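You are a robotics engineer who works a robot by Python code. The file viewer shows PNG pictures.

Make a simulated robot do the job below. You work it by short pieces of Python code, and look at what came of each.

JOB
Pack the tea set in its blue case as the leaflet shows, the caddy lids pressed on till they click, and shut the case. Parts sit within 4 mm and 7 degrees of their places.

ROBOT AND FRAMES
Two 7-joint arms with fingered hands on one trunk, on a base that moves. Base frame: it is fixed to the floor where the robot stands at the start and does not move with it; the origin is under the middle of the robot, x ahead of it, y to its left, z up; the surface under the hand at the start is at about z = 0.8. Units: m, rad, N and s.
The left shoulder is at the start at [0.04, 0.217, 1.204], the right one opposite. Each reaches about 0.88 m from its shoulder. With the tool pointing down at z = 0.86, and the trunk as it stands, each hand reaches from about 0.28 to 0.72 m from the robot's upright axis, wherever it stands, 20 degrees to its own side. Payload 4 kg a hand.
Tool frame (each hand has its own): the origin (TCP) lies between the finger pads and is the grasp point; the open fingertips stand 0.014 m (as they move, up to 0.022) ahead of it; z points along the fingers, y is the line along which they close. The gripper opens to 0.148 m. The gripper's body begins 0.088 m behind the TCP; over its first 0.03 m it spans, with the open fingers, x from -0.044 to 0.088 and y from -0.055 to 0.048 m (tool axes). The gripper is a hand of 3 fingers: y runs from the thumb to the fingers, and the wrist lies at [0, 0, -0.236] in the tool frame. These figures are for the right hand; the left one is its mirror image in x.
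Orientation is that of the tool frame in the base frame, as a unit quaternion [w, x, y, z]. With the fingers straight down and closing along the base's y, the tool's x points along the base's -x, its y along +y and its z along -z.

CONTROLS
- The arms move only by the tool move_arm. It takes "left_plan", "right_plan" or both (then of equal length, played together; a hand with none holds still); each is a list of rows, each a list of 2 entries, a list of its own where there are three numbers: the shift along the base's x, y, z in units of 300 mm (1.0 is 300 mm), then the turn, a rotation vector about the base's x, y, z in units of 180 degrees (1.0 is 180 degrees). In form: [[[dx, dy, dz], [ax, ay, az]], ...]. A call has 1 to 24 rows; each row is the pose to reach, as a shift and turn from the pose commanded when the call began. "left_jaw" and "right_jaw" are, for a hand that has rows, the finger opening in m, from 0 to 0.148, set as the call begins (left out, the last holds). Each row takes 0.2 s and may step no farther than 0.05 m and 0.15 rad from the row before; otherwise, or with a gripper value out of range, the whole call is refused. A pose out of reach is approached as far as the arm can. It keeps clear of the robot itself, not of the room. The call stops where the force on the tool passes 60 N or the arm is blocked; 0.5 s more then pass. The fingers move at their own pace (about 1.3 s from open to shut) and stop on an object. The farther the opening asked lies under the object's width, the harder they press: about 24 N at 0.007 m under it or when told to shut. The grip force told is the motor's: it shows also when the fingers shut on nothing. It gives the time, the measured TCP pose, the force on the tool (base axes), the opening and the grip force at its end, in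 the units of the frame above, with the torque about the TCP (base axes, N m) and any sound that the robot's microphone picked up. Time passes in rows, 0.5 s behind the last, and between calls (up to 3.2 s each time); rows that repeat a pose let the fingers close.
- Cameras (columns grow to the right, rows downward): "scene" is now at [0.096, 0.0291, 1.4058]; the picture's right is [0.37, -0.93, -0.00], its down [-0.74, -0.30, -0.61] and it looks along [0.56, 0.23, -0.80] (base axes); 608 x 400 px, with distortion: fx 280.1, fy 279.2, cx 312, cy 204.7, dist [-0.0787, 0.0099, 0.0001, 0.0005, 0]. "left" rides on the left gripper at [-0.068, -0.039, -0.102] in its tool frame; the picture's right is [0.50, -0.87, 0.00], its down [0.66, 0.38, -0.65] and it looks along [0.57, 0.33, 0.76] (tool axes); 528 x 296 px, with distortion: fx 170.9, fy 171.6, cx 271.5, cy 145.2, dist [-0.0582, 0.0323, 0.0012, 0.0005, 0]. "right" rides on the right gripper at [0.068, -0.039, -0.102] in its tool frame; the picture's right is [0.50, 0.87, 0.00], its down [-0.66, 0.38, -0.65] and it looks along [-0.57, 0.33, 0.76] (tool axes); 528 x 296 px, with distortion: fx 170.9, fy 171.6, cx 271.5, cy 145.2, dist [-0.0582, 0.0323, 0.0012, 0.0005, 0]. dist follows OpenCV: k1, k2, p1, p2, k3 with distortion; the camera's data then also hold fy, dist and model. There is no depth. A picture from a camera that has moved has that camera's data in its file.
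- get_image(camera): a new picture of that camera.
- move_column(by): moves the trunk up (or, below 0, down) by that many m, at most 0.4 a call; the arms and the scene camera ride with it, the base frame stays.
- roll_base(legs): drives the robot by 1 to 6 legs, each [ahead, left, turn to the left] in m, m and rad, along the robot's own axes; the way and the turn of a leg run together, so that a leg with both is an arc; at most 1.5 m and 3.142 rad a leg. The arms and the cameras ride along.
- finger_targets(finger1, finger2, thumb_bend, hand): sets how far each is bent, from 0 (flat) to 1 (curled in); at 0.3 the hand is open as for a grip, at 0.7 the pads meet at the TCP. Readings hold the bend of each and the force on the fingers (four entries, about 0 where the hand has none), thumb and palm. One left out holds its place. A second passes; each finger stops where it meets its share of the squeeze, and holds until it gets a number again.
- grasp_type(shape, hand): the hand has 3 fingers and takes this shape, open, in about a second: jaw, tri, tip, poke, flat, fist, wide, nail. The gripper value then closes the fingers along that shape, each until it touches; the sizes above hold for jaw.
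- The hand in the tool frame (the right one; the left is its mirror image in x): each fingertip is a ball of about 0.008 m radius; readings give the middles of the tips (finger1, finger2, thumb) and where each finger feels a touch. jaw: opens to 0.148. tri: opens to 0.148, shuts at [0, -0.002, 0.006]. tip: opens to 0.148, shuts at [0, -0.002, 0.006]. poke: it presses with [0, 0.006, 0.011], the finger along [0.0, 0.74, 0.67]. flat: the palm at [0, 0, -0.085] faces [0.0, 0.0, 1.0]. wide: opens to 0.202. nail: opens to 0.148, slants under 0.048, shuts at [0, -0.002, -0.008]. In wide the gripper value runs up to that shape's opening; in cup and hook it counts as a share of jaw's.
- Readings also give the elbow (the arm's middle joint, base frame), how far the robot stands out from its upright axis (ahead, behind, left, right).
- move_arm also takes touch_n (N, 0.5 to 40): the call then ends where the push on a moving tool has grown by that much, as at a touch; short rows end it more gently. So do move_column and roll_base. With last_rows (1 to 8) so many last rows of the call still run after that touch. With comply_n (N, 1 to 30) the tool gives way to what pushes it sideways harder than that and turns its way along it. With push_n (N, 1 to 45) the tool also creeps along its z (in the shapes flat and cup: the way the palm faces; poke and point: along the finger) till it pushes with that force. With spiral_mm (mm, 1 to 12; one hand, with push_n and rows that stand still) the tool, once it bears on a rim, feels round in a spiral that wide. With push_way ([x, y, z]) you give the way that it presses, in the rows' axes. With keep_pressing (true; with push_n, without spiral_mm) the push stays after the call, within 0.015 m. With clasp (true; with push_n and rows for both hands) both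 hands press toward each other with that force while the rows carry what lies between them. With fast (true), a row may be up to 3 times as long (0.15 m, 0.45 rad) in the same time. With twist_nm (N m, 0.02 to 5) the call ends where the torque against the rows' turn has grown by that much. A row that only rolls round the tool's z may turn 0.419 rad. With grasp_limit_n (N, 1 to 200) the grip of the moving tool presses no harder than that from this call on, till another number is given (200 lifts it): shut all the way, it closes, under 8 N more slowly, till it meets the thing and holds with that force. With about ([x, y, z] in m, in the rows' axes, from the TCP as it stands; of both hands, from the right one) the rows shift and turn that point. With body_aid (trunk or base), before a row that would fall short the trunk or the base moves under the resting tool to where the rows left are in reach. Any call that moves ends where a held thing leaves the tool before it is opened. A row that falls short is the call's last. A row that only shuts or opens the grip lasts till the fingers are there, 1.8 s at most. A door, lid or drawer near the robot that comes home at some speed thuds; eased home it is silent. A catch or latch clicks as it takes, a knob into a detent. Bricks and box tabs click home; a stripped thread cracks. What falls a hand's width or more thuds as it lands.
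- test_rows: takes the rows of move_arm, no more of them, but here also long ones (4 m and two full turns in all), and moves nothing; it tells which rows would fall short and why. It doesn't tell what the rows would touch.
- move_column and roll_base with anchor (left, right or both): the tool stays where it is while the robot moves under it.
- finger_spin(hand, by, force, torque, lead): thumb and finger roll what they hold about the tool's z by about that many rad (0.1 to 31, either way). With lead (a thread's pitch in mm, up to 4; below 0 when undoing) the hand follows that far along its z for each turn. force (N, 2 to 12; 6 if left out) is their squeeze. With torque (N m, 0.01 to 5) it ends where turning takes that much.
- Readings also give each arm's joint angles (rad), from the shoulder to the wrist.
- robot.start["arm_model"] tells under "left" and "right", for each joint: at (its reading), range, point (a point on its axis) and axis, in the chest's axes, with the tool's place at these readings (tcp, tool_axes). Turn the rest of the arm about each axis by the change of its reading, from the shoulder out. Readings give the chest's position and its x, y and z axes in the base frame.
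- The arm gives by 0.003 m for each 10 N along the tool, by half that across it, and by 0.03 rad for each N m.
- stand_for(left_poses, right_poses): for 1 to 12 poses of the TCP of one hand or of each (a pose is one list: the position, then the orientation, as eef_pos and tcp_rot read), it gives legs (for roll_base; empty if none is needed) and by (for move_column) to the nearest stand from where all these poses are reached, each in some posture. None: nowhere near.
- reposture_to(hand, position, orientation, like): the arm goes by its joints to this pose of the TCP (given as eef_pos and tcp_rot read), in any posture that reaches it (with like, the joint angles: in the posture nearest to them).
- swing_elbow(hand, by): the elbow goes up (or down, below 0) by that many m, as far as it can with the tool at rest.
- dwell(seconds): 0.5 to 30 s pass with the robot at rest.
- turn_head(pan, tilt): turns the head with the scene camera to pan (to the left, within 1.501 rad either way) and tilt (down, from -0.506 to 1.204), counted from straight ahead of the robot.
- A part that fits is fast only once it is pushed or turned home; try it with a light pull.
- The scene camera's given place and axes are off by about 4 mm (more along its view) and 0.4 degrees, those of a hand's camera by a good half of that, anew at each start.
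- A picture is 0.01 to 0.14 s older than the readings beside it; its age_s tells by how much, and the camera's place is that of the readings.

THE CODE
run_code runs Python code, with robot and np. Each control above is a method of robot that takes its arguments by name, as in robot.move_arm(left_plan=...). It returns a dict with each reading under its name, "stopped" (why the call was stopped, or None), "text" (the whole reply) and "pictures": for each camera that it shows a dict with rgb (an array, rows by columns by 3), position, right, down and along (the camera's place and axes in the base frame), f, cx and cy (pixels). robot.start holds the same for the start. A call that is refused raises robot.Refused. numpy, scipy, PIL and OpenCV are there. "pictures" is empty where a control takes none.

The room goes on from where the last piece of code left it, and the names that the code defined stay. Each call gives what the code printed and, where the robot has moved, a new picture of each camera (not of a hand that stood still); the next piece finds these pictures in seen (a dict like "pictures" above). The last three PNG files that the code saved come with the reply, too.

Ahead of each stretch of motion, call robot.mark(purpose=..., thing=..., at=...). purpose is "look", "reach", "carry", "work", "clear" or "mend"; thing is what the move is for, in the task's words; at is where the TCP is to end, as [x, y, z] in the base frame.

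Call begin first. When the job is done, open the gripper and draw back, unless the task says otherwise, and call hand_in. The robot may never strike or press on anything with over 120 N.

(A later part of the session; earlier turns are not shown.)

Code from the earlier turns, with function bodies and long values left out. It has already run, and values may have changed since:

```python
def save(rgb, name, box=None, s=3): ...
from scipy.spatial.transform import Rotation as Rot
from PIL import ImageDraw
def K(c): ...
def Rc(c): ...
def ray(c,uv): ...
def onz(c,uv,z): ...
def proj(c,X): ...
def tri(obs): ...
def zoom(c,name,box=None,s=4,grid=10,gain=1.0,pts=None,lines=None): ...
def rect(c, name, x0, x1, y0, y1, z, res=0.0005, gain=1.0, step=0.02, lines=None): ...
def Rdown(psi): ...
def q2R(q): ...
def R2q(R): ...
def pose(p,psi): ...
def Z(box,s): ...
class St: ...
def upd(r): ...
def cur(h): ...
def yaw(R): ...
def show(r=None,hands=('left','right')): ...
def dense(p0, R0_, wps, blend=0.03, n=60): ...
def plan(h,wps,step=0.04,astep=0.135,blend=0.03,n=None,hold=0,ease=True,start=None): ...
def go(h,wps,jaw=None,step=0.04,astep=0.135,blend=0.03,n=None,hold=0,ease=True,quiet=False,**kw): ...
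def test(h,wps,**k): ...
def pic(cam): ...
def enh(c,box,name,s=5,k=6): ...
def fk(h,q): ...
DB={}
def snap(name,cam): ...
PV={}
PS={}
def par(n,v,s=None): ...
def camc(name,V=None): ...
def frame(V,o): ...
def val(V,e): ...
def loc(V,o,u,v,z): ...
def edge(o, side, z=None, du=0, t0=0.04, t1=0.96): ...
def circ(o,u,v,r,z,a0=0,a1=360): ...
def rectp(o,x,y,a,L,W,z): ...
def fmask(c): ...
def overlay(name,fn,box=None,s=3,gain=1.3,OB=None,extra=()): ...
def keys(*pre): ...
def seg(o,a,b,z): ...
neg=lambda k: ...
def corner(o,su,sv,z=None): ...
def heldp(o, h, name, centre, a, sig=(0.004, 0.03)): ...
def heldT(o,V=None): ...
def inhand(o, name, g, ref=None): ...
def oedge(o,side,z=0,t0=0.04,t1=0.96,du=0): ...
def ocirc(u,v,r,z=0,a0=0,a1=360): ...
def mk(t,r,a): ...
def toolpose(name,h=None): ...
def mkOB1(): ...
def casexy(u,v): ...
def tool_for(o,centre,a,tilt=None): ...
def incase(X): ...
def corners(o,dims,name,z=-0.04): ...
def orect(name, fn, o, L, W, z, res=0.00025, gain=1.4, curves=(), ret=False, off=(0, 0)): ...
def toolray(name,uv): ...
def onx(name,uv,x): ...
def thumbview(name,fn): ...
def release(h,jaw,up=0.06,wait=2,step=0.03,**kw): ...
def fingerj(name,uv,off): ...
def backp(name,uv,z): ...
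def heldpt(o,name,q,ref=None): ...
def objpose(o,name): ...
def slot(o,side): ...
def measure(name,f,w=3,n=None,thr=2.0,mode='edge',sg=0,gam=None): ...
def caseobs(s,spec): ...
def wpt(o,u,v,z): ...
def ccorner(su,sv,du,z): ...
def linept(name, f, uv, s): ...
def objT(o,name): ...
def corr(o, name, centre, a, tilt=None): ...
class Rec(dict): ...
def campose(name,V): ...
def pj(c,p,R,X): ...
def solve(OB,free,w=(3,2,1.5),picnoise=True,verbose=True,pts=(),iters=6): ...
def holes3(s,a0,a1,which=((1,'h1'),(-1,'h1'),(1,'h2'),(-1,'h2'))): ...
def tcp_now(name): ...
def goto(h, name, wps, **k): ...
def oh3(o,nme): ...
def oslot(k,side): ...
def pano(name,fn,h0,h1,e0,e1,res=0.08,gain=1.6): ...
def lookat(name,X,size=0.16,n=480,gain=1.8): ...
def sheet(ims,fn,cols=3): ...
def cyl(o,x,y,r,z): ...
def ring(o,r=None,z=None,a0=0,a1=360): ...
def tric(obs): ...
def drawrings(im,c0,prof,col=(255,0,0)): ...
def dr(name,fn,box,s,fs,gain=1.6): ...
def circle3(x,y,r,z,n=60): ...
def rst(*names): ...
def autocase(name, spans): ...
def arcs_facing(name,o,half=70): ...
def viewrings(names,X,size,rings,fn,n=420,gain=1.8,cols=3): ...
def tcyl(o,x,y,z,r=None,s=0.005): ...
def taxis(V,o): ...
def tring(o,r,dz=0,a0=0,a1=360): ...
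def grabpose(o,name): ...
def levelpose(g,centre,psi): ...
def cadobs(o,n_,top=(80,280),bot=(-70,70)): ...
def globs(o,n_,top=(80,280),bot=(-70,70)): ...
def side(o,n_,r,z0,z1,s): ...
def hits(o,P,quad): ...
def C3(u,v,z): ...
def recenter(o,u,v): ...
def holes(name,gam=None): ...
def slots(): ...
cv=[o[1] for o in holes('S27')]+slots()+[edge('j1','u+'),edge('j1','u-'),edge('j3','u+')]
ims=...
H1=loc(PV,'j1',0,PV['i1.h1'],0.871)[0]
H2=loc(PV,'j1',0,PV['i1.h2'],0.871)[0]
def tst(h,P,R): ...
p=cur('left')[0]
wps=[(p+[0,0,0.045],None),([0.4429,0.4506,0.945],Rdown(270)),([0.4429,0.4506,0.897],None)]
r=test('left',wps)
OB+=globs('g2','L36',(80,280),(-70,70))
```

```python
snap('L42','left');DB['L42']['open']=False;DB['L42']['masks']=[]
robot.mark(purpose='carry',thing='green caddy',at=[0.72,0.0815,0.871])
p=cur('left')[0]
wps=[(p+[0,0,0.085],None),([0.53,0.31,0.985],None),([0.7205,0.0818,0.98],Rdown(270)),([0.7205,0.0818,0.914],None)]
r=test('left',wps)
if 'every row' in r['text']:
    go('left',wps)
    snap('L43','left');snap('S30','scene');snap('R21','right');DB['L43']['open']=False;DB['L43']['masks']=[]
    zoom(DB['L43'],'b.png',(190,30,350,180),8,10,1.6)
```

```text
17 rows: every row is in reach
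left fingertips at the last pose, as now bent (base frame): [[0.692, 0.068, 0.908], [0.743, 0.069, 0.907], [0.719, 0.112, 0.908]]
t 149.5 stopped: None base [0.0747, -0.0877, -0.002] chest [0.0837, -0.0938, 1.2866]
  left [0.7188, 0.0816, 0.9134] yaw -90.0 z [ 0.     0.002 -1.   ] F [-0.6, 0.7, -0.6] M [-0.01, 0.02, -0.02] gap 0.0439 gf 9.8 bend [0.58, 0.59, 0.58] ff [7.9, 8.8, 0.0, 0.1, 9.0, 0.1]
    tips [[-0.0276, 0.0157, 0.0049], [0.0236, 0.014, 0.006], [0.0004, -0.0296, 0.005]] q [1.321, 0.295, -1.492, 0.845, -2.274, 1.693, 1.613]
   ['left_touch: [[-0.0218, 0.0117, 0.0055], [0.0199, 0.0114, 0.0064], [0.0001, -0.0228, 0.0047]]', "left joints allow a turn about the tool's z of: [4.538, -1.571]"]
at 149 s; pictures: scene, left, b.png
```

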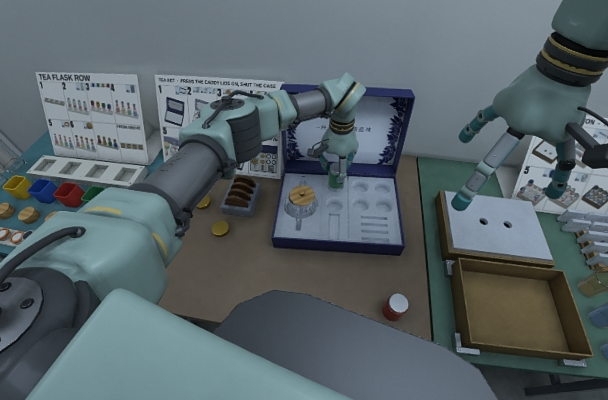

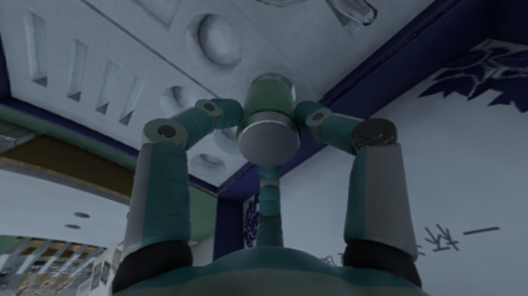

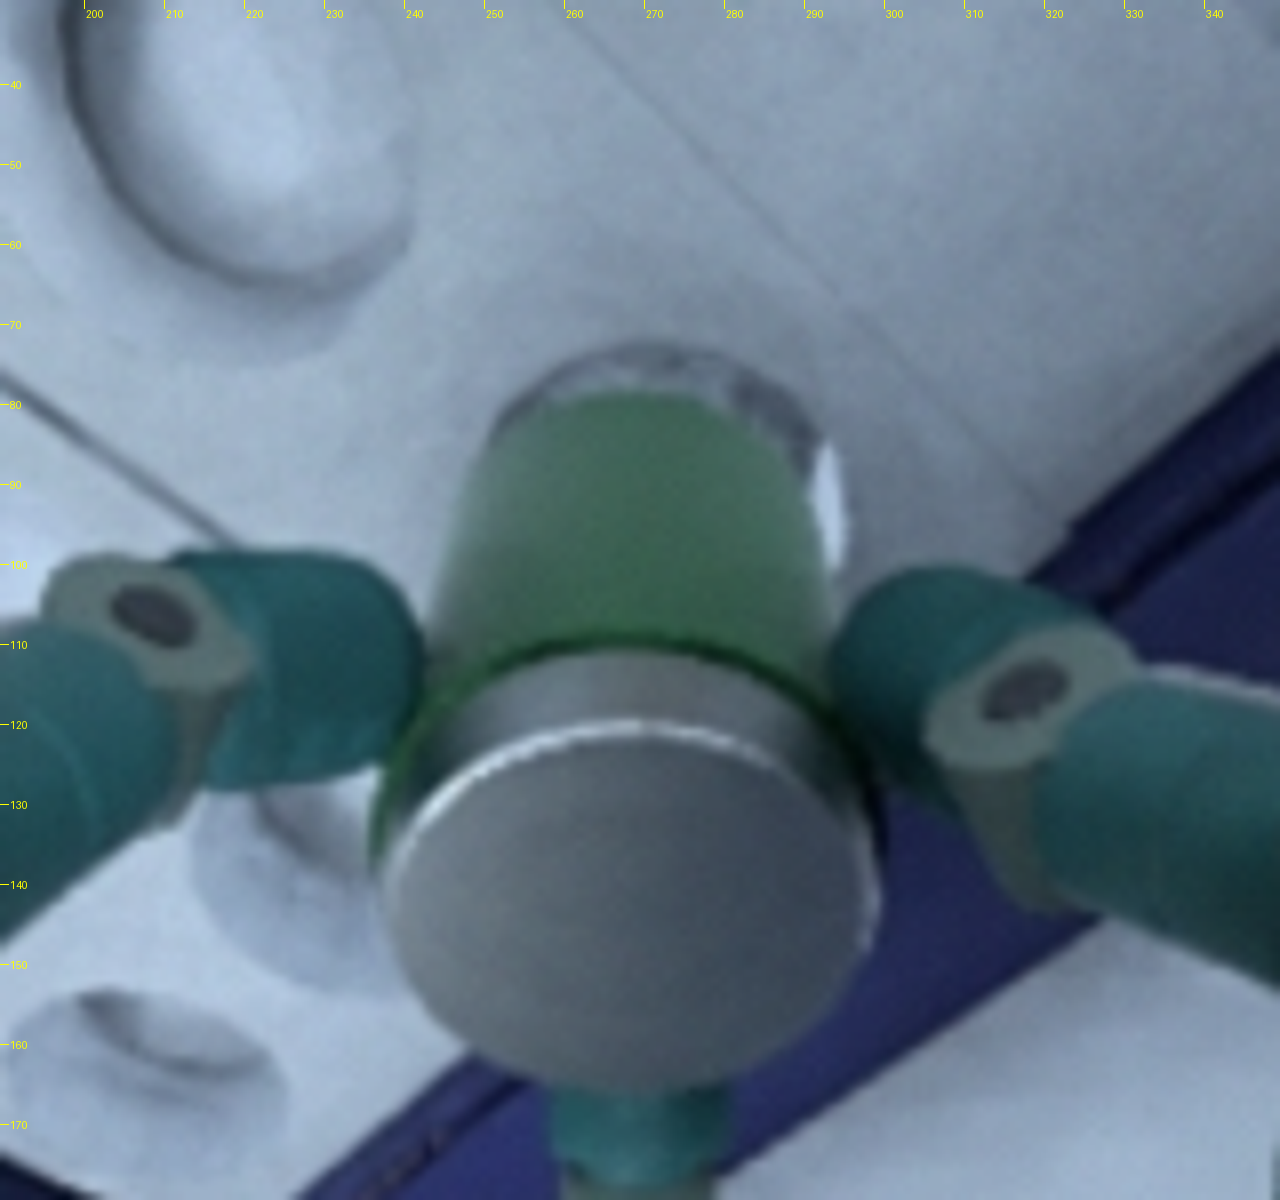

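```python
def facing(name,x,y):
    c=camc(name)['position'];return np.degrees(np.arctan2(c[1]-y,c[0]-x))
def fit_caddy(name,hole,fn='a.png',extra_obs=()):
    P=toolpose(name)[0];a=facing(name,P[0],P[1])
    tcyl('ch',P[0]-0.001,P[1],P[2]+0.0105,s=0.002);PS['ch.tx']=(0,0.02);PS['ch.ty']=(0,0.02)
    cyl('ho',hole[0],hole[1],0.025,0.8448);PS['ho.r']=(0.025,0.0003);PS['ho.z']=(0.8448,0.0003);PS['ho.x']=(hole[0],0.002);PS['ho.y']=(hole[1],0.002)
    OB=[(name,tring('ch',0.0212,a0=a+110,a1=a+250),dict(thr=3)),(name,tring('ch',0.0207,a0=a-70,a1=a+70),dict(mode='light',thr=5)),(name,tring('ch',0.0232,-0.0673,a0=a-55,a1=a+55),dict(thr=3)),(name,ring('ho',a0=a-60,a1=a+80),dict(thr=1.5))]+list(extra_obs)
    solve(OB,keys('ch','ho'),w=(3,2,1.2))
    overlay(name,fn,(220,55,320,175),9,1.6)
    foot=np.array([PV['ch.x'],PV['ch.y'],PV['ch.z']])-0.0673*taxis(PV,'ch');d=np.array([PV['ho.x'],PV['ho.y']])-foot[:2]
    print('foot',foot,'shift',d,'tcp',tcp_now(name),cur('left')[0]);return d
d=fit_caddy('L43',H2,extra_obs=autocase('L43',[('u-',.05,.35),('u+',.62,.8),('v-',.05,.35),('u+',.03,.18),('v-',.8,.97)]))
```

```text
median |res| px: {'L43': 0.11} lost [] pts []
ch.x=718.3(0.2)  ch.y=81.3(0.3)  ch.z=926.0(0.3)  ch.tx=10.7(2.5)  ch.ty=18.2(3.3)  ho.x=719.7(0.3)  ho.y=82.7(0.3)  ho.r=25.0(0.2)  ho.z=844.8(0.3)
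foot [0.7176 0.0801 0.8587] shift [0.0021 0.0026] tcp [0.7179 0.0814 0.914 ] [0.7188 0.0816 0.9134]
at 149 s; pictures: a.png
```

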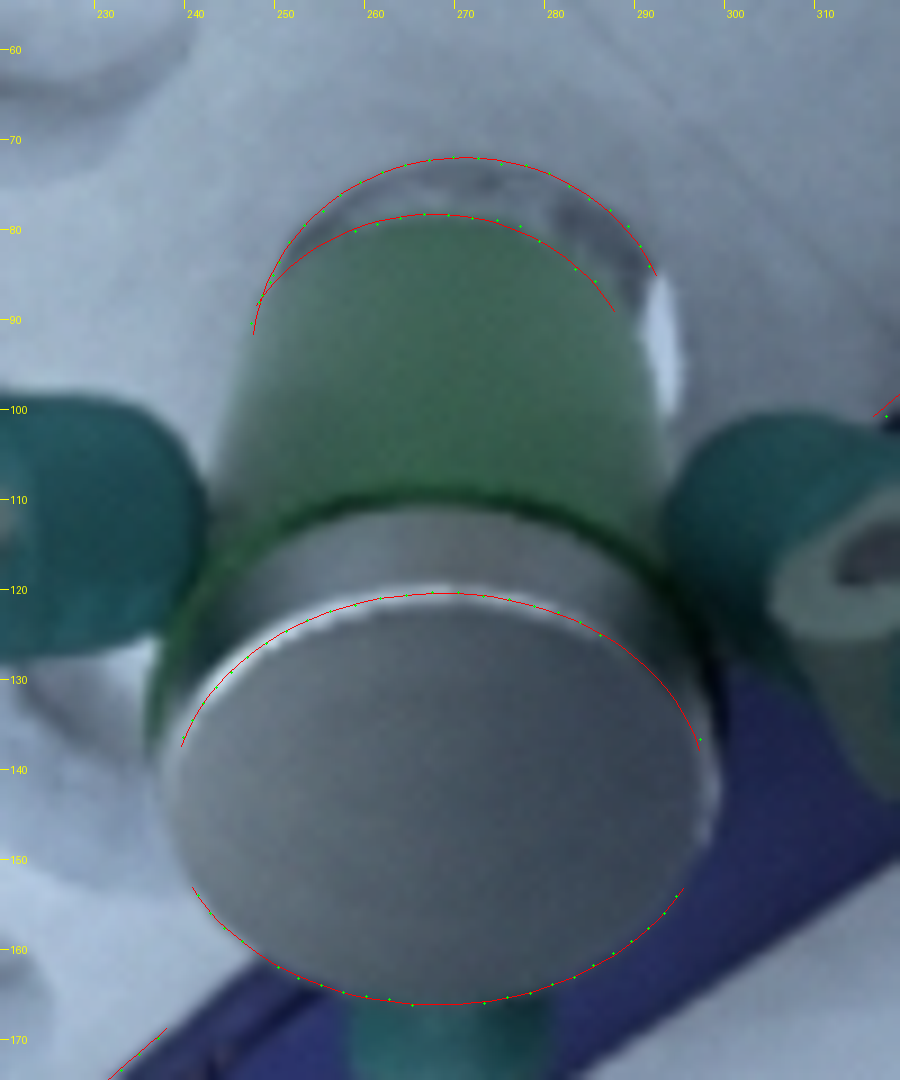

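```python
p,R=cur('left');q=p+[0.0019,0.0026,0]
r=go('left',[([q[0],q[1],0.908],None),([q[0],q[1],0.865],None)],step=0.005,touch_n=3.5,ease=False,blend=0.003)
snap('L44','left');DB['L44']['open']=False;DB['L44']['masks']=[]
zoom(DB['L44'],'b.png',(190,30,350,180),6,10,1.6)
```

```text
t 152.3 stopped: stopped in row 10 (left hand): the force on the tool changed by as much as was asked; the commanded pose now lies on the row's line, as far along as the tool got base [0.0747, -0.0877, -0.002] chest [0.0836, -0.0939, 1.2866]
  left [0.7227, 0.0843, 0.8679] yaw -89.9 z [ 0.002  0.002 -1.   ] F [-1.4, 0.5, 0.9] M [0.03, 0.02, -0.01] gap 0.0441 gf 9.9 bend [0.58, 0.59, 0.58] ff [8.8, 8.8, 0.0, 0.0, 9.8, 0.0]
    tips [[-0.0273, 0.0151, 0.0046], [0.0236, 0.014, 0.006], [0.0004, -0.0296, 0.005]] q [1.253, 0.232, -1.478, 0.681, -2.26, 1.597, 1.557]
   ['left_touch: [[-0.0228, 0.0113, 0.0051], [0.0195, 0.0108, 0.0068], [0.0005, -0.0239, 0.0052]]', "left joints allow a turn about the tool's z of: [4.538, -1.571]", "stopped in row 10 (left hand): the force on the tool changed by as much as was asked; the commanded pose now lies on the row's line, as far along as the tool got"]
at 152 s; pictures: scene, left, b.png
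```

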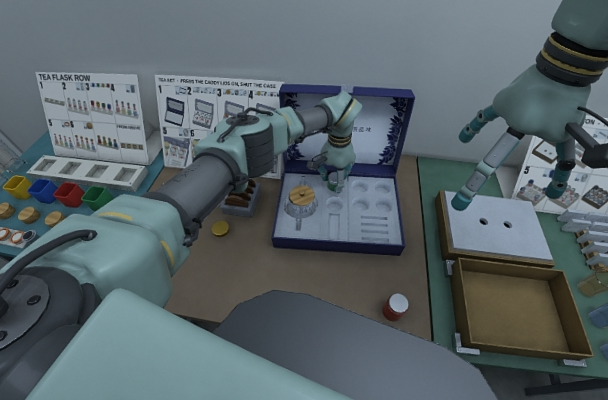

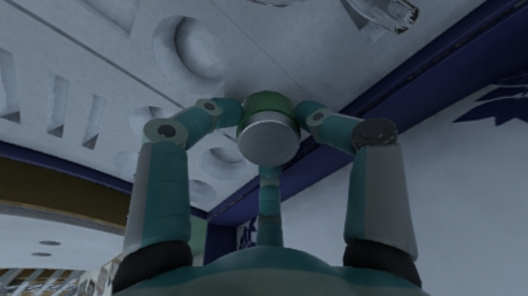

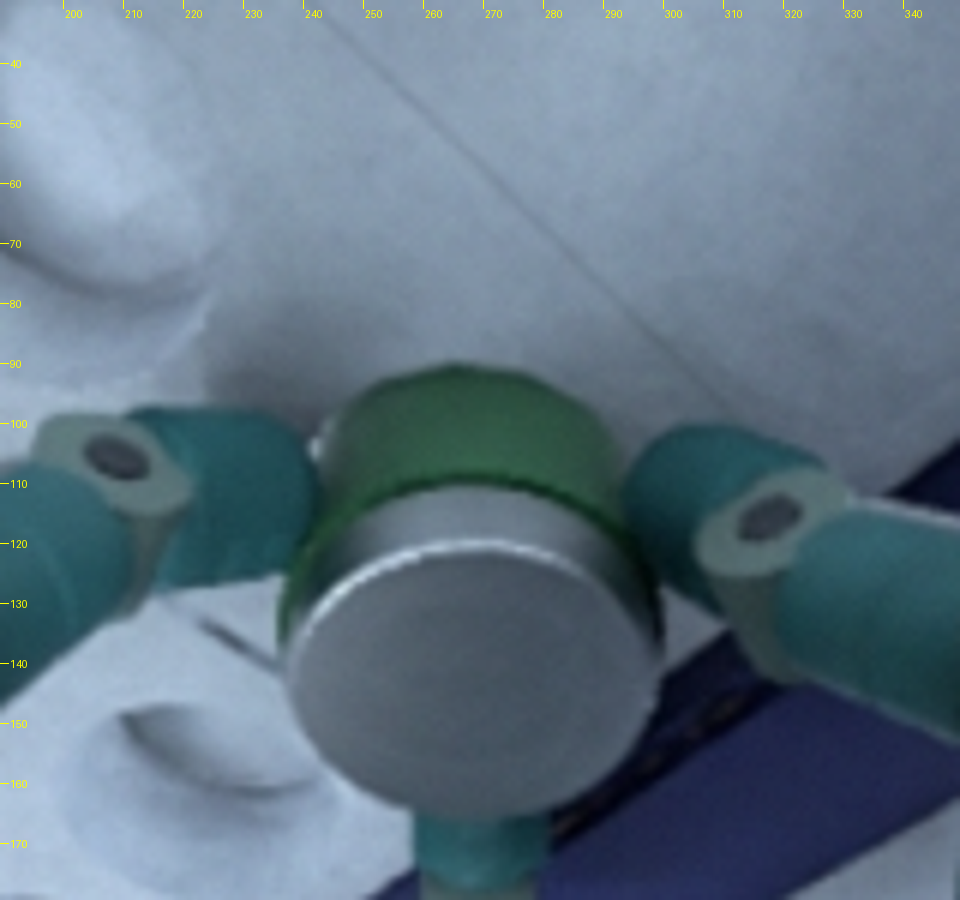

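```python
robot.mark(purpose='clear',thing='green caddy',at=[0.722,0.084,0.93])
go('left',[(None,None)],jaw=0.066,n=1)
snap('L45','left');DB['L45']['open']=False;DB['L45']['masks']=[]
robot.mark(purpose='reach',thing='caddy lid',at=[0.5341,0.4536,0.814])
p=cur('left')[0]
wps=[(p+[-0.002,0,0.085],None),([0.5341,0.4536,0.945],Rdown(275)),([0.5341,0.4536,0.85],None)]
r=test('left',wps,blend=0.04)
if 'every row' in r['text']:
    go('left',wps,blend=0.04)
    snap('L46','left');snap('S31','scene');snap('R22','right');DB['L46']['open']=False;DB['L46']['masks']=[]
    zoom(DB['L46'],'b.png',(130,30,410,250),5,10,1.8)
```

```text
t 153.5 stopped: None base [0.0747, -0.0877, -0.002] chest [0.0836, -0.094, 1.2866]
  left [0.7227, 0.0843, 0.8678] yaw -90.0 z [ 0.     0.004 -1.   ] F [0.4, -0.4, -0.8] M [0.01, 0.0, 0.0] gap 0.0663 gf 0.1 bend [0.52, 0.52, 0.52] ff [0.0, 0.0, 0.1, 0.0, 0.0, 0.0]
    tips [[-0.0355, 0.0204, 0.0057], [0.0364, 0.0202, 0.0059], [-0.0003, -0.041, 0.0063]] q [1.253, 0.232, -1.478, 0.681, -2.26, 1.595, 1.557]
   ['left_mean force: [0.06, -0.27, 0.19]', 'right_mean force: [-0.04, 0.0, 0.01]', "left joints allow a turn about the tool's z of: [4.538, -1.571]"]
16 rows: every row is in reach
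left fingertips at the last pose, as now bent (base frame): [[0.499, 0.432, 0.845], [0.57, 0.438, 0.845], [0.529, 0.495, 0.844]]
t 157.9 stopped: None base [0.0747, -0.0877, -0.002] chest [0.0827, -0.0914, 1.2874]
  left [0.5324, 0.4535, 0.8514] yaw -85.1 z [-0.002 -0.008 -1.   ] F [-0.2, -0.3, 0.8] M [0.02, 0.04, 0.01] gap 0.0668 gf 0.1 bend [0.52, 0.52, 0.52] ff [0.1, 0.0, 0.0, 0.0, 0.1, 0.0]
    tips [[-0.0355, 0.0204, 0.0057], [0.0364, 0.0202, 0.0059], [-0.0003, -0.041, 0.0063]] q [1.04, 1.143, -1.435, 1.208, -2.035, 1.375, 1.332]
   ["left joints allow a turn about the tool's z of: [4.363, -1.745]"]
at 158 s; pictures: scene, left, b.png
```

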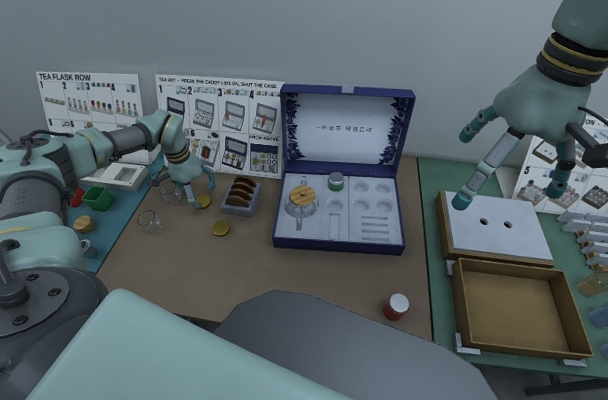

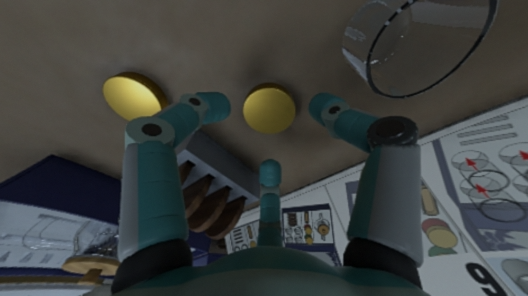

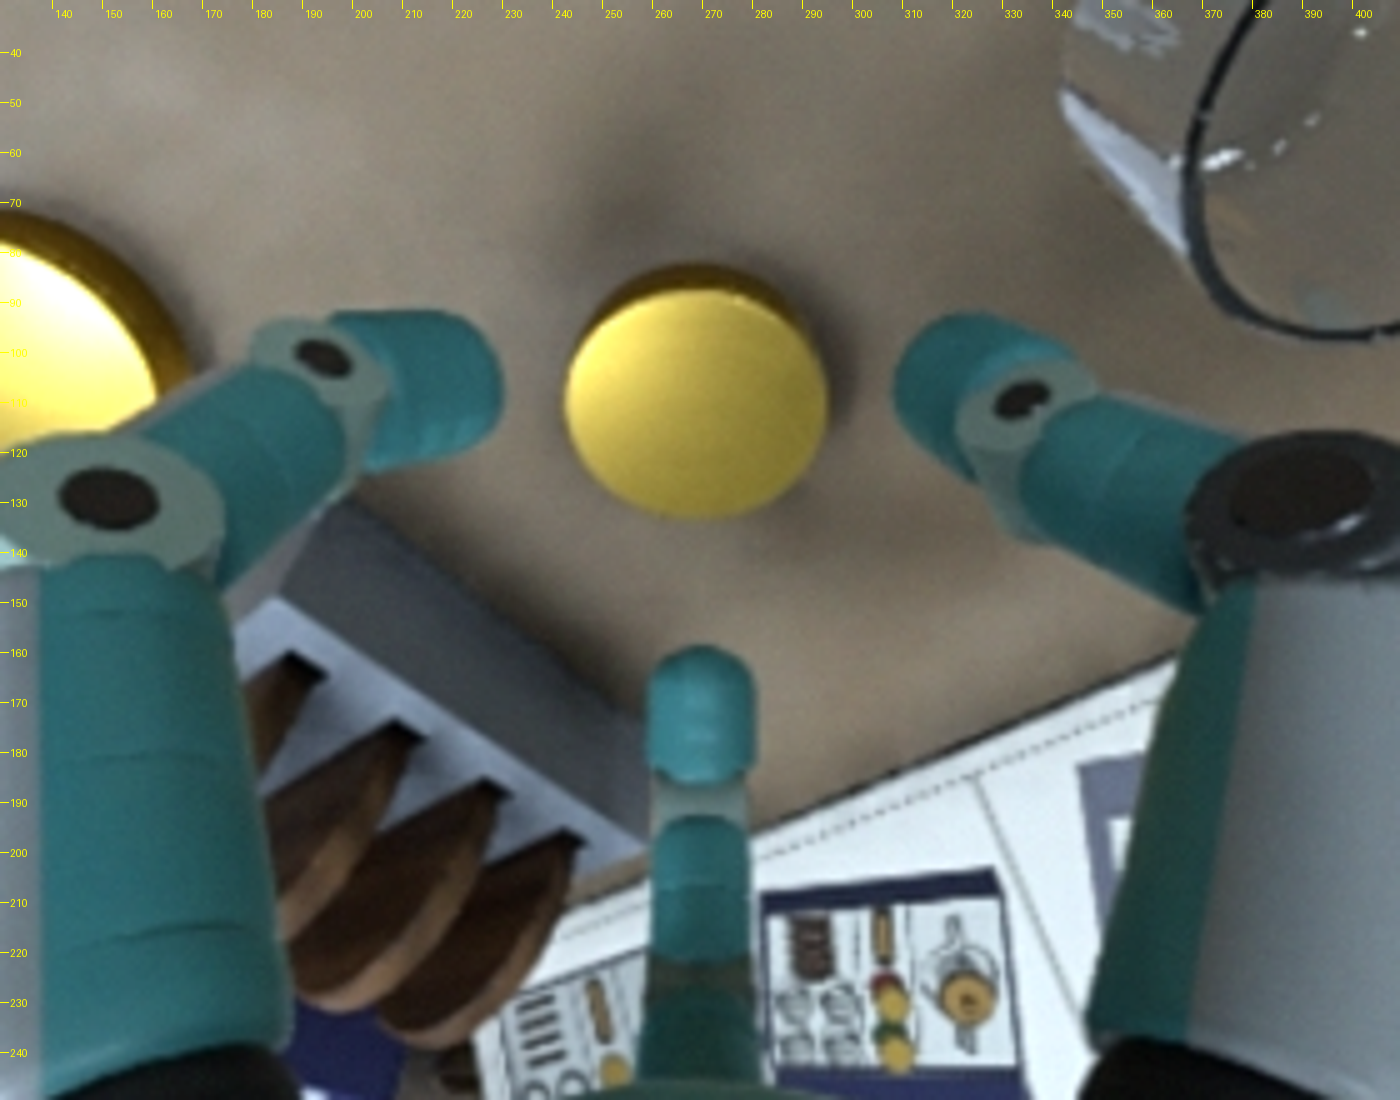

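```python
def tool_on_plane(name,uv,n,d):
    c=camc(name);P,R=toolpose(name)[:2];R=R if isinstance(R,Rot) else Rot.from_matrix(R)
    o=R.inv().apply(c['position']-P);v=R.inv().apply(np.ravel(ray(c,uv)));n=np.array(n,float);t=(d-o@n)/(v@n);return o+t*v
for uv in((390,128),(334,109),(416,128),(367,130)):
    print('thumb',uv,tool_on_plane('L46',uv,[1,0,0],-0.009))
nf=np.array([-0.5,-0.866,0])
for uv in((151,129),(194,101),(122,133)):
    q=tool_on_plane('L46',uv,nf,0.009);print('finger',uv,q@[-0.866,0.5,0],q[2])
cyl('cB',0.5125,0.546,0.0255,0.862);cyl('cA',0.3985,0.525,0.0255,0.862);par('cup.R',0.0255,0.002);par('cup.z',0.862,0.003)
OB=[(n_,ring('cB',r='cup.R',z='cup.z'),dict(mode='dark',thr=6)) for n_ in('L46',)]+[(n_,ring('cA',r='cup.R',z='cup.z'),dict(mode='dark',thr=6)) for n_ in('L41','L42','L36')]+[(n_,ring('cB',r='cup.R',z='cup.z',a0=60,a1=220),dict(mode='dark',thr=6)) for n_ in('L41','L42')]
solve(OB,['cA.x','cA.y','cB.x','cB.y','cup.R','cup.z'],w=(8,4,2),picnoise=False)
rr=[circle3(PV[o+'.x'],PV[o+'.y'],r_,z_) for o in('cA','cB') for r_,z_ in((PV['cup.R'],PV['cup.z']),(0.022,0.799))]
ims=[]
for o,names in(('cA',('L36','L41','L42','S31')),('cB',('L46','L41','L42','S28'))):
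    for n_ in names:
        im=lookat(n_,[PV[o+'.x'],PV[o+'.y'],0.835],0.11,340,2.0);d=ImageDraw.Draw(im)
        for P in rr: d.line([tuple(q) for q in im.fmap(P)],fill=(255,0,255),width=1)
        ims.append(im)
sheet(ims,'a.png',4)
OB=globs('g1','L46',(70,290))+globs('g1','L41',(70,290))+globs('g2','L41',(70,290))+globs('g1','L42',(100,200),(-70,20))+globs('g2','L42',(70,290),None)
solve(OB,['g1.x','g1.y','g2.x','g2.y','gl.R','gl.z'],w=(2,1.5,1.2));print(tcp_now('L46'),cur('left')[0])
```

```text
thumb (390, 128) [-0.009  -0.0632 -0.0474]
thumb (334, 109) [-0.009  -0.0482 -0.0188]
thumb (416, 128) [-0.009  -0.0698 -0.052 ]
thumb (367, 130) [-0.009  -0.0557 -0.0436]
finger (151, 129) 0.06001803782508679 -0.045587283708348046
finger (194, 101) 0.053135250469735835 -0.013533956149468451
finger (122, 133) 0.06653743259658185 -0.05265180315232744
median |res| px: {'L36': 0.29, 'L41': 0.56, 'L42': 0.36, 'L46': 0.25} lost [] pts []
cA.x=399.4(0.1)  cA.y=536.3(0.1)  cB.x=512.2(0.1)  cB.y=550.9(0.1)  cup.R=25.0(0.0)  cup.z=856.0(0.2)
median |res| px: {'L41': 0.07, 'L42': 0.1, 'L46': 0.09} lost [] pts []
g1.x=535.4(0.5)  g1.y=453.7(0.4)  g2.x=473.1(0.5)  g2.y=345.5(0.6)  gl.R=23.9(0.1)  gl.z=812.5(0.3)
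[0.5327 0.4552 0.8497] [0.5324 0.4535 0.8514]
at 158 s; pictures: a.png
```

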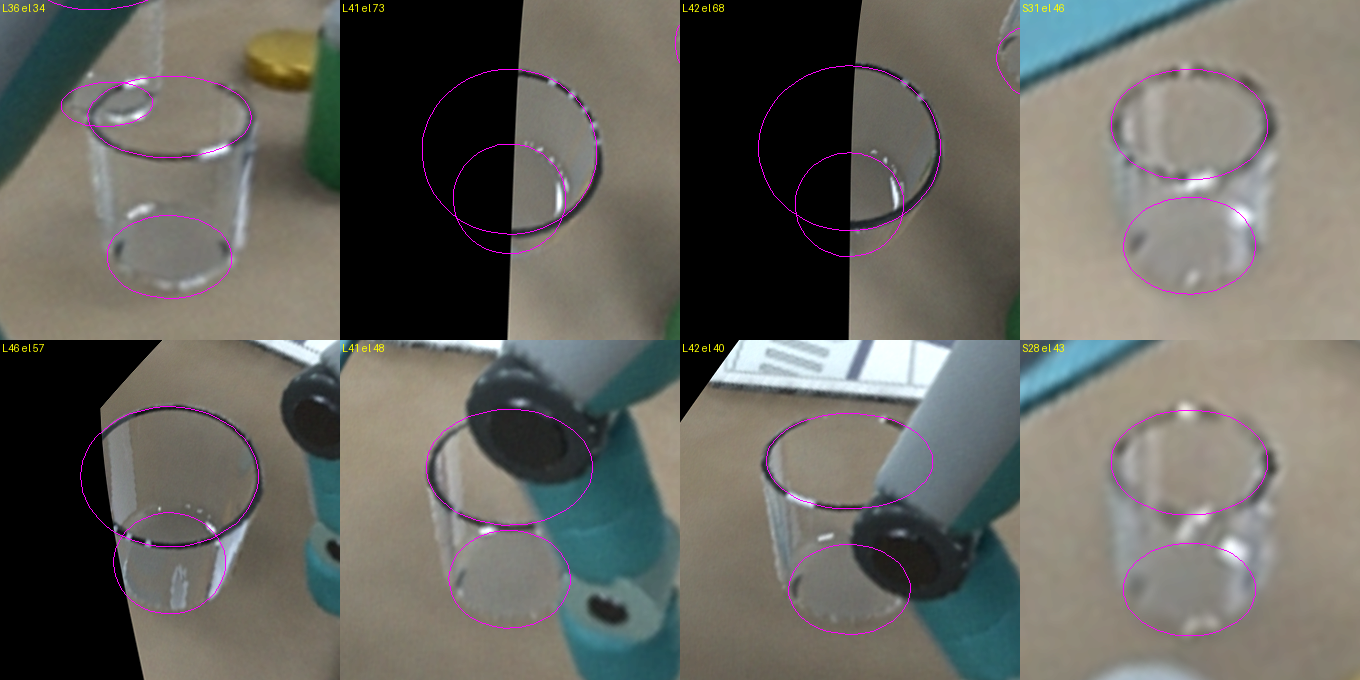

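```python
goto('left','L46',[([PV['g1.x'],PV['g1.y'],0.832],Rdown(262)),([PV['g1.x'],PV['g1.y'],0.8143],None)],jaw=0.060,step=0.015,astep=0.09,blend=0.008)
go('left',[(None,None)],jaw=0,n=1,grasp_limit_n=16)
snap('L47','left');DB['L47']['open']=False;DB['L47']['masks']=[]
zoom(DB['L47'],'b.png',(190,70,350,190),7,10,1.8)
```

```text
t 159.4 stopped: None base [0.0747, -0.0877, -0.002] chest [0.0829, -0.0915, 1.2874]
  left [0.5363, 0.4532, 0.8155] yaw -97.8 z [ 0.002 -0.    -1.   ] F [-0.4, -0.1, 0.3] M [-0.01, 0.03, -0.01] gap 0.0593 gf 0.1 bend [0.54, 0.54, 0.54] ff [0.4, 0.1, 0.0, 0.0, 0.0, 0.0]
    tips [[-0.0324, 0.0194, 0.0062], [0.0316, 0.0186, 0.0061], [0.0002, -0.0379, 0.0063]] q [0.988, 1.086, -1.447, 1.126, -2.009, 1.29, 1.117]
   ["left joints allow a turn about the tool's z of: [4.189, -1.92]"]
t 160.6 stopped: None base [0.0747, -0.0877, -0.002] chest [0.0829, -0.0913, 1.2874]
  left [0.536, 0.4533, 0.815] yaw -97.7 z [ 0. -0. -1.] F [-0.9, 0.5, 0.1] M [-0.01, 0.02, 0.0] gap 0.0433 gf 15.7 bend [0.58, 0.59, 0.59] ff [14.4, 14.4, 0.0, 0.0, 14.8, 0.0]
    tips [[-0.0259, 0.0153, 0.0055], [0.0252, 0.0156, 0.0059], [0.0001, -0.0263, 0.0046]] q [0.986, 1.086, -1.447, 1.126, -2.009, 1.29, 1.119]
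   ['left_mean force: [0.03, 0.01, 0.52]', 'left_touch: [[-0.0222, 0.0131, 0.0043], [0.0208, 0.013, 0.0043], [0.0002, -0.0216, 0.0043]]', 'right_mean force: [-0.07, 0.02, -0.18]', "left joints allow a turn about the tool's z of: [4.189, -1.92]"]
at 161 s; pictures: scene, left, b.png
```

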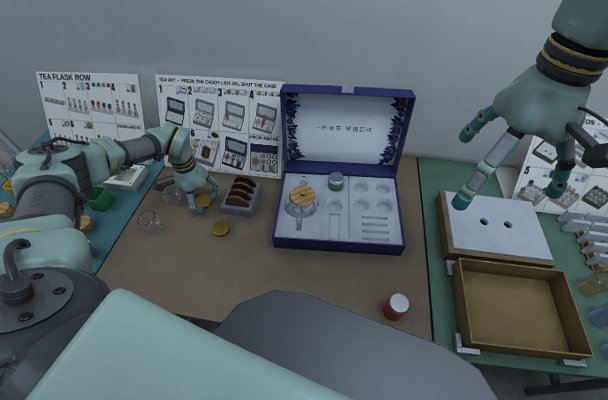

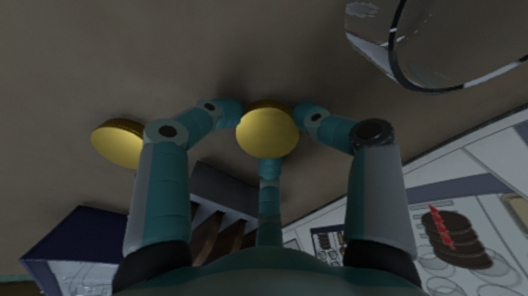

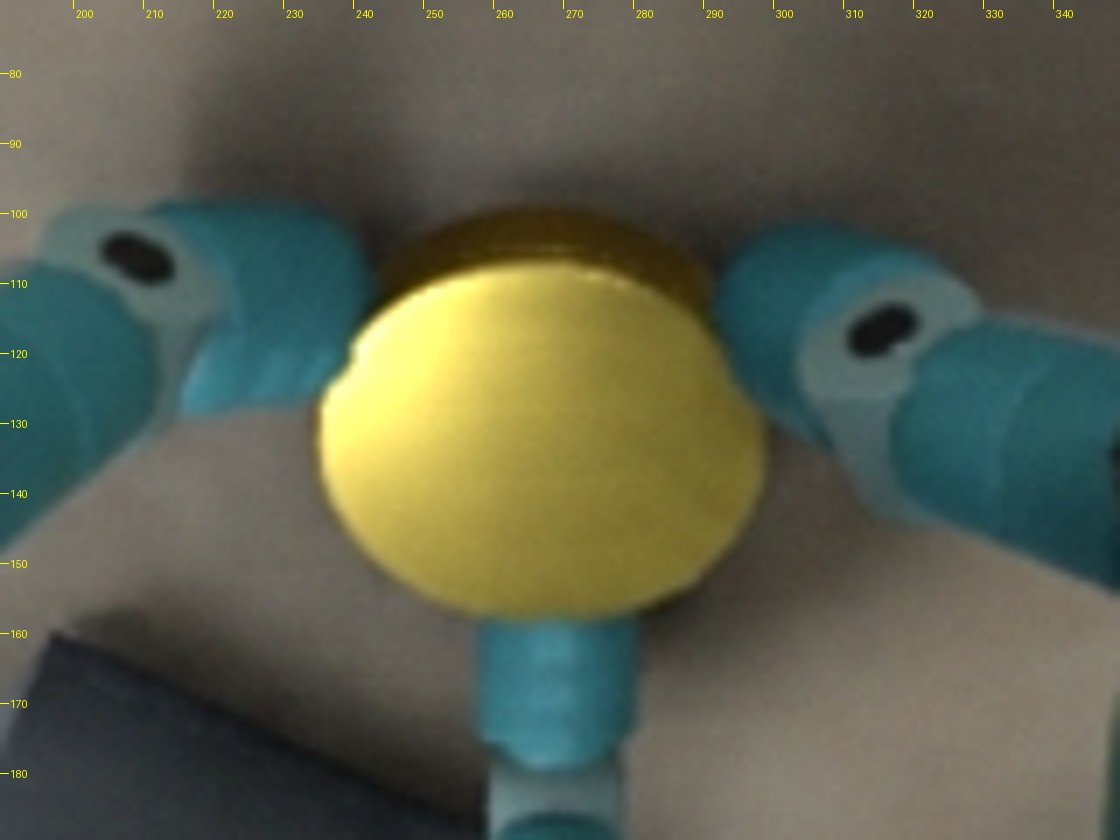

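```python
P=toolpose('L45')[0];a=facing('L45',P[0],P[1])
tcyl('cg',0.7205,0.0835,0.8805,s=0.002);PS['cg.tx']=(0,0.01);PS['cg.ty']=(0,0.01);PS['cg.z']=(0.8805,0.0007)
OB=[('L45',tring('cg',0.0212,a0=a+110,a1=a+250),dict(thr=3)),('L45',tring('cg',0.0207,a0=a-70,a1=a+70),dict(mode='light',thr=5))]+autocase('L45',[('u-',.05,.3),('u+',.62,.8),('v-',.05,.3),('u+',.03,.15),('v-',.85,.97)])
solve(OB,keys('cg'),w=(3,2,1.2));overlay('L45','a.png',(220,75,320,175),7,1.6)
robot.mark(purpose='carry',thing='caddy lid',at=[PV['cg.x'],PV['cg.y'],0.888])
p=cur('left')[0];T=np.array([PV['cg.x']+0.002,PV['cg.y']+0.001,0])
wps=[(p+[0,0,0.125],None),(T+[0,0,0.955],Rdown(262)),(T+[0,0,0.909],None)]
r=test('left',wps)
if 'every row' in r['text']:
    go('left',wps)
    snap('L48','left');snap('S32','scene');snap('R23','right');DB['L48']['open']=False;DB['L48']['masks']=[]
    zoom(DB['L48'],'b.png',(210,55,330,170),9,10,1.6)
```

```text
median |res| px: {'L45': 0.11} lost [(2, 'L45')] pts []
cg.x=721.3(0.4)  cg.y=84.1(0.5)  cg.z=880.6(0.4)  cg.tx=3.1(7.1)  cg.ty=13.0(6.2)
16 rows: every row is in reach
left fingertips at the last pose, as now bent (base frame): [[0.695, 0.074, 0.904], [0.745, 0.067, 0.904], [0.726, 0.112, 0.904]]
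t 165.1 stopped: None base [0.0747, -0.0877, -0.002] chest [0.0836, -0.094, 1.287]
  left [0.7214, 0.0841, 0.9092] yaw -98.3 z [ 0.006  0.004 -1.   ] F [-0.2, -1.2, 0.0] M [0.0, 0.03, 0.01] gap 0.0428 gf 16.2 bend [0.58, 0.59, 0.59] ff [14.4, 14.7, 0.0, 0.1, 14.3, 0.1]
    tips [[-0.0259, 0.0153, 0.0055], [0.0252, 0.0156, 0.0059], [0.0001, -0.0263, 0.0046]] q [1.319, 0.286, -1.504, 0.813, -2.257, 1.669, 1.457]
   ['left_touch: [[-0.0221, 0.0132, 0.0049], [0.0208, 0.0127, 0.0043], [0.0016, -0.0214, 0.0041]]', "left joints allow a turn about the tool's z of: [4.538, -1.745]"]
at 165 s; pictures: scene, left, a.png, b.png
```

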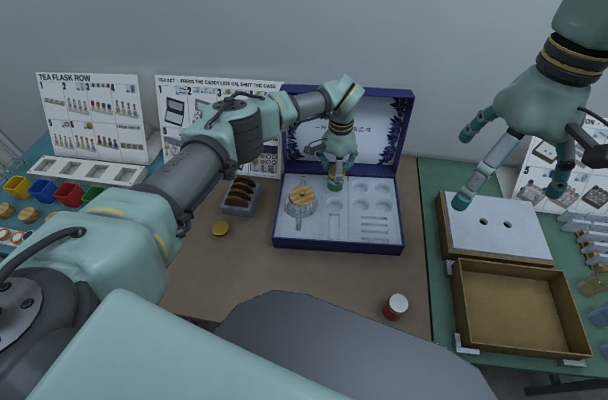

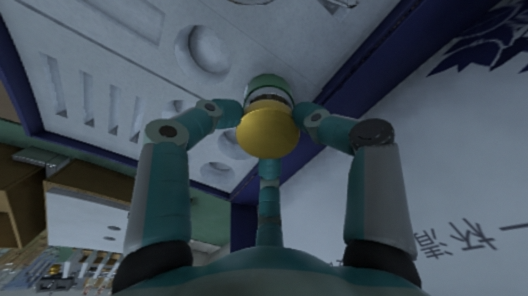

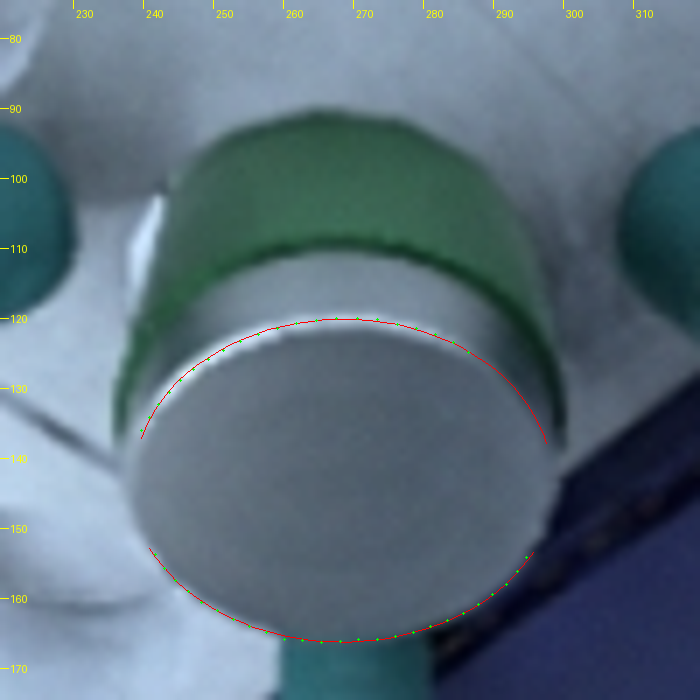

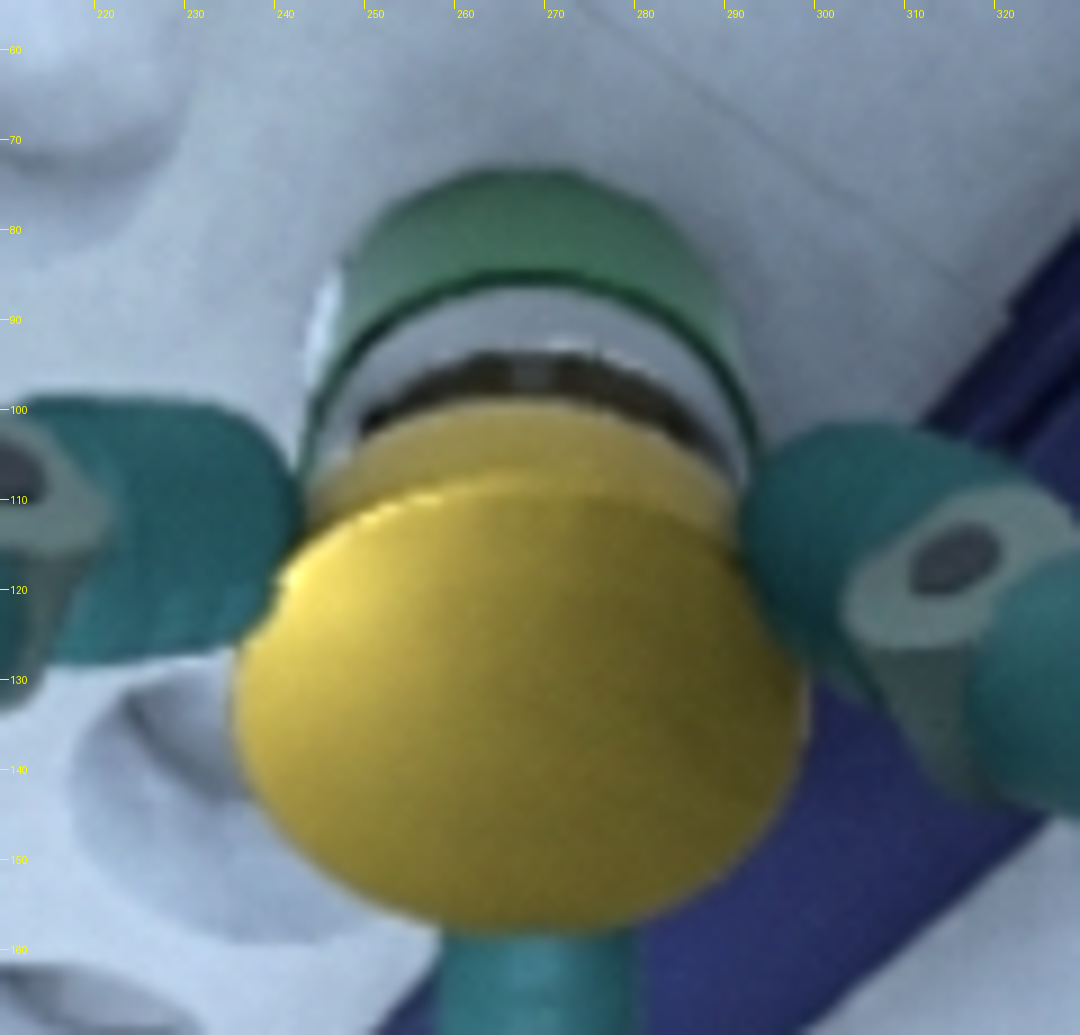

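```python
def fit_lid(name,top,fn='a.png',extra_obs=()):
    P=toolpose(name)[0];a=facing(name,P[0],P[1])
    tcyl('lh',P[0]-0.001,P[1]-0.001,P[2]-0.001,s=0.002);PS['lh.tx']=(0,0.03);PS['lh.ty']=(0,0.03)
    cyl('nk',top[0],top[1],0.0207,top[2]);PS['nk.r']=(0.0207,0.0003);PS['nk.z']=(top[2],0.0004);PS['nk.x']=(top[0],0.0015);PS['nk.y']=(top[1],0.0015)
    par('nk.s',top[2]-0.0105,0.0007);par('nk.q',0.0222,0.0005)
    OB=[(name,tring('lh',0.0239,-0.0003,a0=a+95,a1=a+265),dict(thr=4)),(name,tring('lh',0.0239,-0.0003,a0=a-100,a1=a-70),dict(thr=4)),(name,tring('lh',0.0239,-0.0134,a0=a-50,a1=a+50),dict(thr=4)),(name,ring('nk',r=0.0203,a0=a-55,a1=a+55),dict(thr=4)),(name,ring('nk',r='nk.q',z='nk.s',a0=a-80,a1=a+80),dict(mode='dark',thr=4))]+list(extra_obs)
    solve(OB,keys('lh','nk'),w=(2.5,2,1.2))
    overlay(name,fn,(220,65,320,170),10,1.6)
    foot=np.array([PV['lh.x'],PV['lh.y'],PV['lh.z']])-0.0134*taxis(PV,'lh');d=np.array([PV['nk.x'],PV['nk.y']])-foot[:2]
    print('foot',foot,'shift',d,'tcp',tcp_now(name),cur('left')[0]);return d
d=fit_lid('L48',(PV['cg.x'],PV['cg.y'],PV['cg.z']),extra_obs=autocase('L48',[('u-',.05,.35),('u+',.62,.8),('v-',.05,.35),('u+',.03,.15),('v-',.8,.97)]))
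```

```text
median |res| px: {'L48': 0.13} lost [] pts []
lh.x=715.6(0.3)  lh.y=86.8(0.3)  lh.z=914.6(0.4)  lh.tx=-96.7(14.6)  lh.ty=17.7(18.1)  nk.x=720.9(0.2)  nk.y=84.5(0.3)  nk.r=20.7(0.3)  nk.z=880.7(0.4)  nk.s=870.1(0.5)  nk.q=22.8(0.2)
foot [0.7169 0.0865 0.9013] shift [ 0.004 -0.002] tcp [0.7209 0.0846 0.9095] [0.7214 0.0841 0.9092]
at 165 s; pictures: a.png
```

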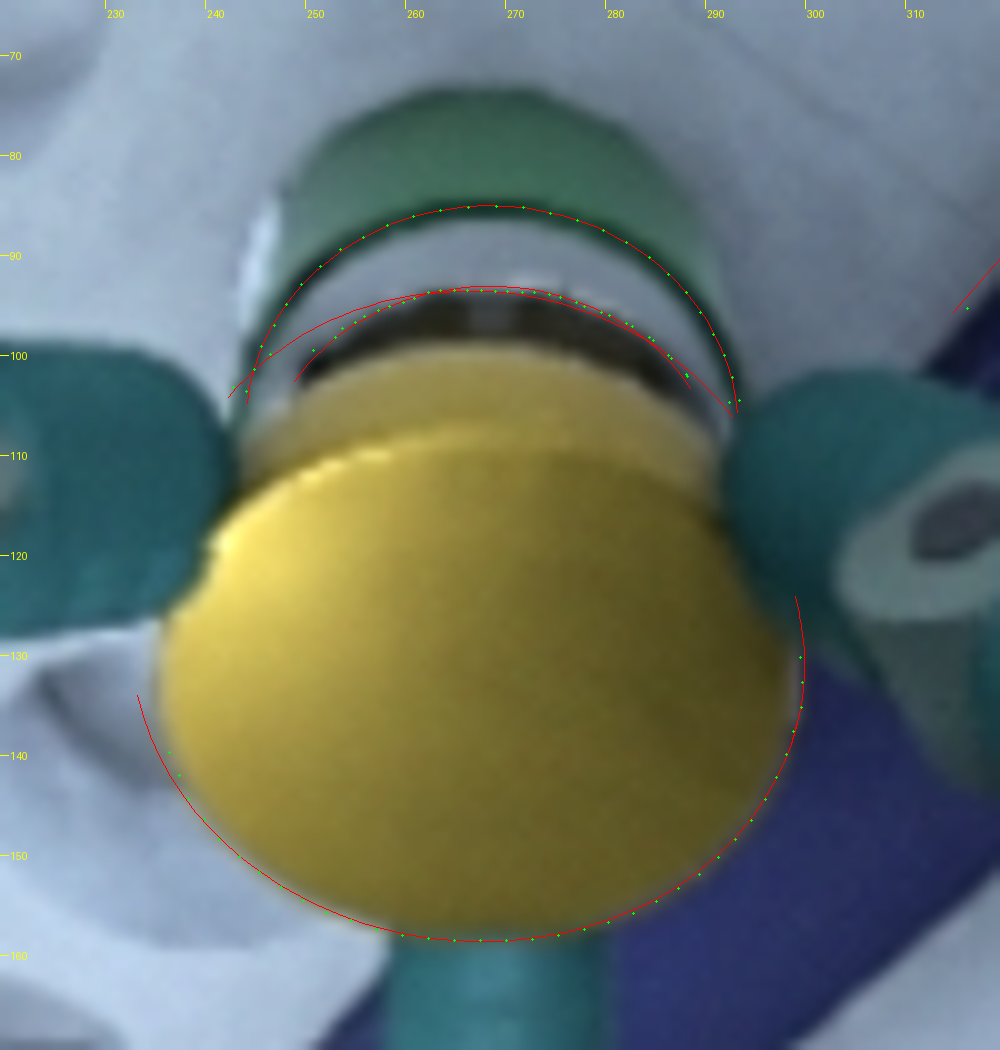

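```python
def lid_obs(name,o,a):
    return [(name,tring(o,0.0239,-0.0003,a0=a+95,a1=a+160),dict(thr=4)),(name,tring(o,0.0239,-0.0003,a0=a+200,a1=a+265),dict(thr=4)),(name,tring(o,0.0239,-0.0003,a0=a+160,a1=a+200),dict(thr=4)),(name,tring(o,0.0239,-0.0134,a0=a-50,a1=a+50),dict(thr=3))]
def lid_inhand(name):
    P=toolpose(name)[0];a=facing(name,P[0],P[1]);tcyl('l0',P[0]-0.001,P[1]-0.001,P[2]-0.002,s=0.002);PS['l0.tx']=(0,0.01);PS['l0.ty']=(0,0.01)
    solve(lid_obs(name,'l0',a),keys('l0'),w=(3,2,1.2),picnoise=False);return grabpose('l0',name)
g=lid_inhand('L47');print(g);overlay('L47','b.png',(220,85,320,170),8,1.6)
def fit_lid(name,top,g,fn='a.png',extra_obs=()):
    P,R=toolpose(name)[:2];R=R if isinstance(R,Rot) else Rot.from_matrix(R);a=facing(name,P[0],P[1]);rst(name)
    tcyl('lh',*(P+R.apply(g[0])),s=0.0007);n0=R.apply(g[1]);par('lh.tx',n0[0],0.01);par('lh.ty',n0[1],0.01)
    cyl('nk',top[0],top[1],0.0207,top[2]);PS['nk.r']=(0.0207,0.0003);PS['nk.z']=(top[2],0.0004);PS['nk.x']=(top[0],0.0015);PS['nk.y']=(top[1],0.0015)
    par('nk.s',top[2]-0.0105,0.0007);par('nk.q',0.0226,0.0004)
    OB=lid_obs(name,'lh',a)+[(name,ring('nk',r=0.0203,a0=a-55,a1=a+55),dict(thr=4)),(name,ring('nk',r='nk.q',z='nk.s',a0=a-80,a1=a+80),dict(mode='dark',thr=4))]+list(extra_obs)
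    solve(OB,keys('lh','nk'),w=(1.6,1.4,1.2))
    overlay(name,fn,(220,65,320,170),10,1.6)
    foot=np.array([PV['lh.x'],PV['lh.y'],PV['lh.z']])-0.0134*taxis(PV,'lh');d=np.array([PV['nk.x'],PV['nk.y']])-foot[:2]
    print('foot',foot,'shift',d,'tcp',tcp_now(name),cur('left')[0]);return d
d=fit_lid('L48',(PV['cg.x'],PV['cg.y'],PV['cg.z']),g,extra_obs=autocase('L48',[('u-',.05,.35),('u+',.62,.8),('v-',.05,.35),('u+',.03,.15),('v-',.8,.97)]))
```

```text
median |res| px: {'L47': 0.07} lost [] pts []
l0.x=534.2(0.1)  l0.y=451.9(0.1)  l0.z=815.2(0.2)  l0.tx=-3.8(7.6)  l0.ty=-3.1(7.8)
(array([ 0.0006,  0.0012, -0.0007]), array([-0.0028,  0.005 , -1.    ]))
median |res| px: {'L48': 0.08} lost [(6, 'L48'), (7, 'L48'), (9, 'L48')] pts []
lh.x=723.0(0.5)  lh.y=83.9(0.4)  lh.z=910.1(0.4)  lh.tx=-9.4(7.4)  lh.ty=-4.2(7.7)  nk.x=722.9(0.5)  nk.y=85.1(0.4)  nk.r=20.7(0.3)  nk.z=880.7(0.4)  nk.s=870.2(0.5)  nk.q=22.8(0.1)
foot [0.7231 0.084  0.8967] shift [-0.0002  0.0012] tcp [0.7226 0.0851 0.9087] [0.7214 0.0841 0.9092]
at 165 s; pictures: b.png, a.png
```

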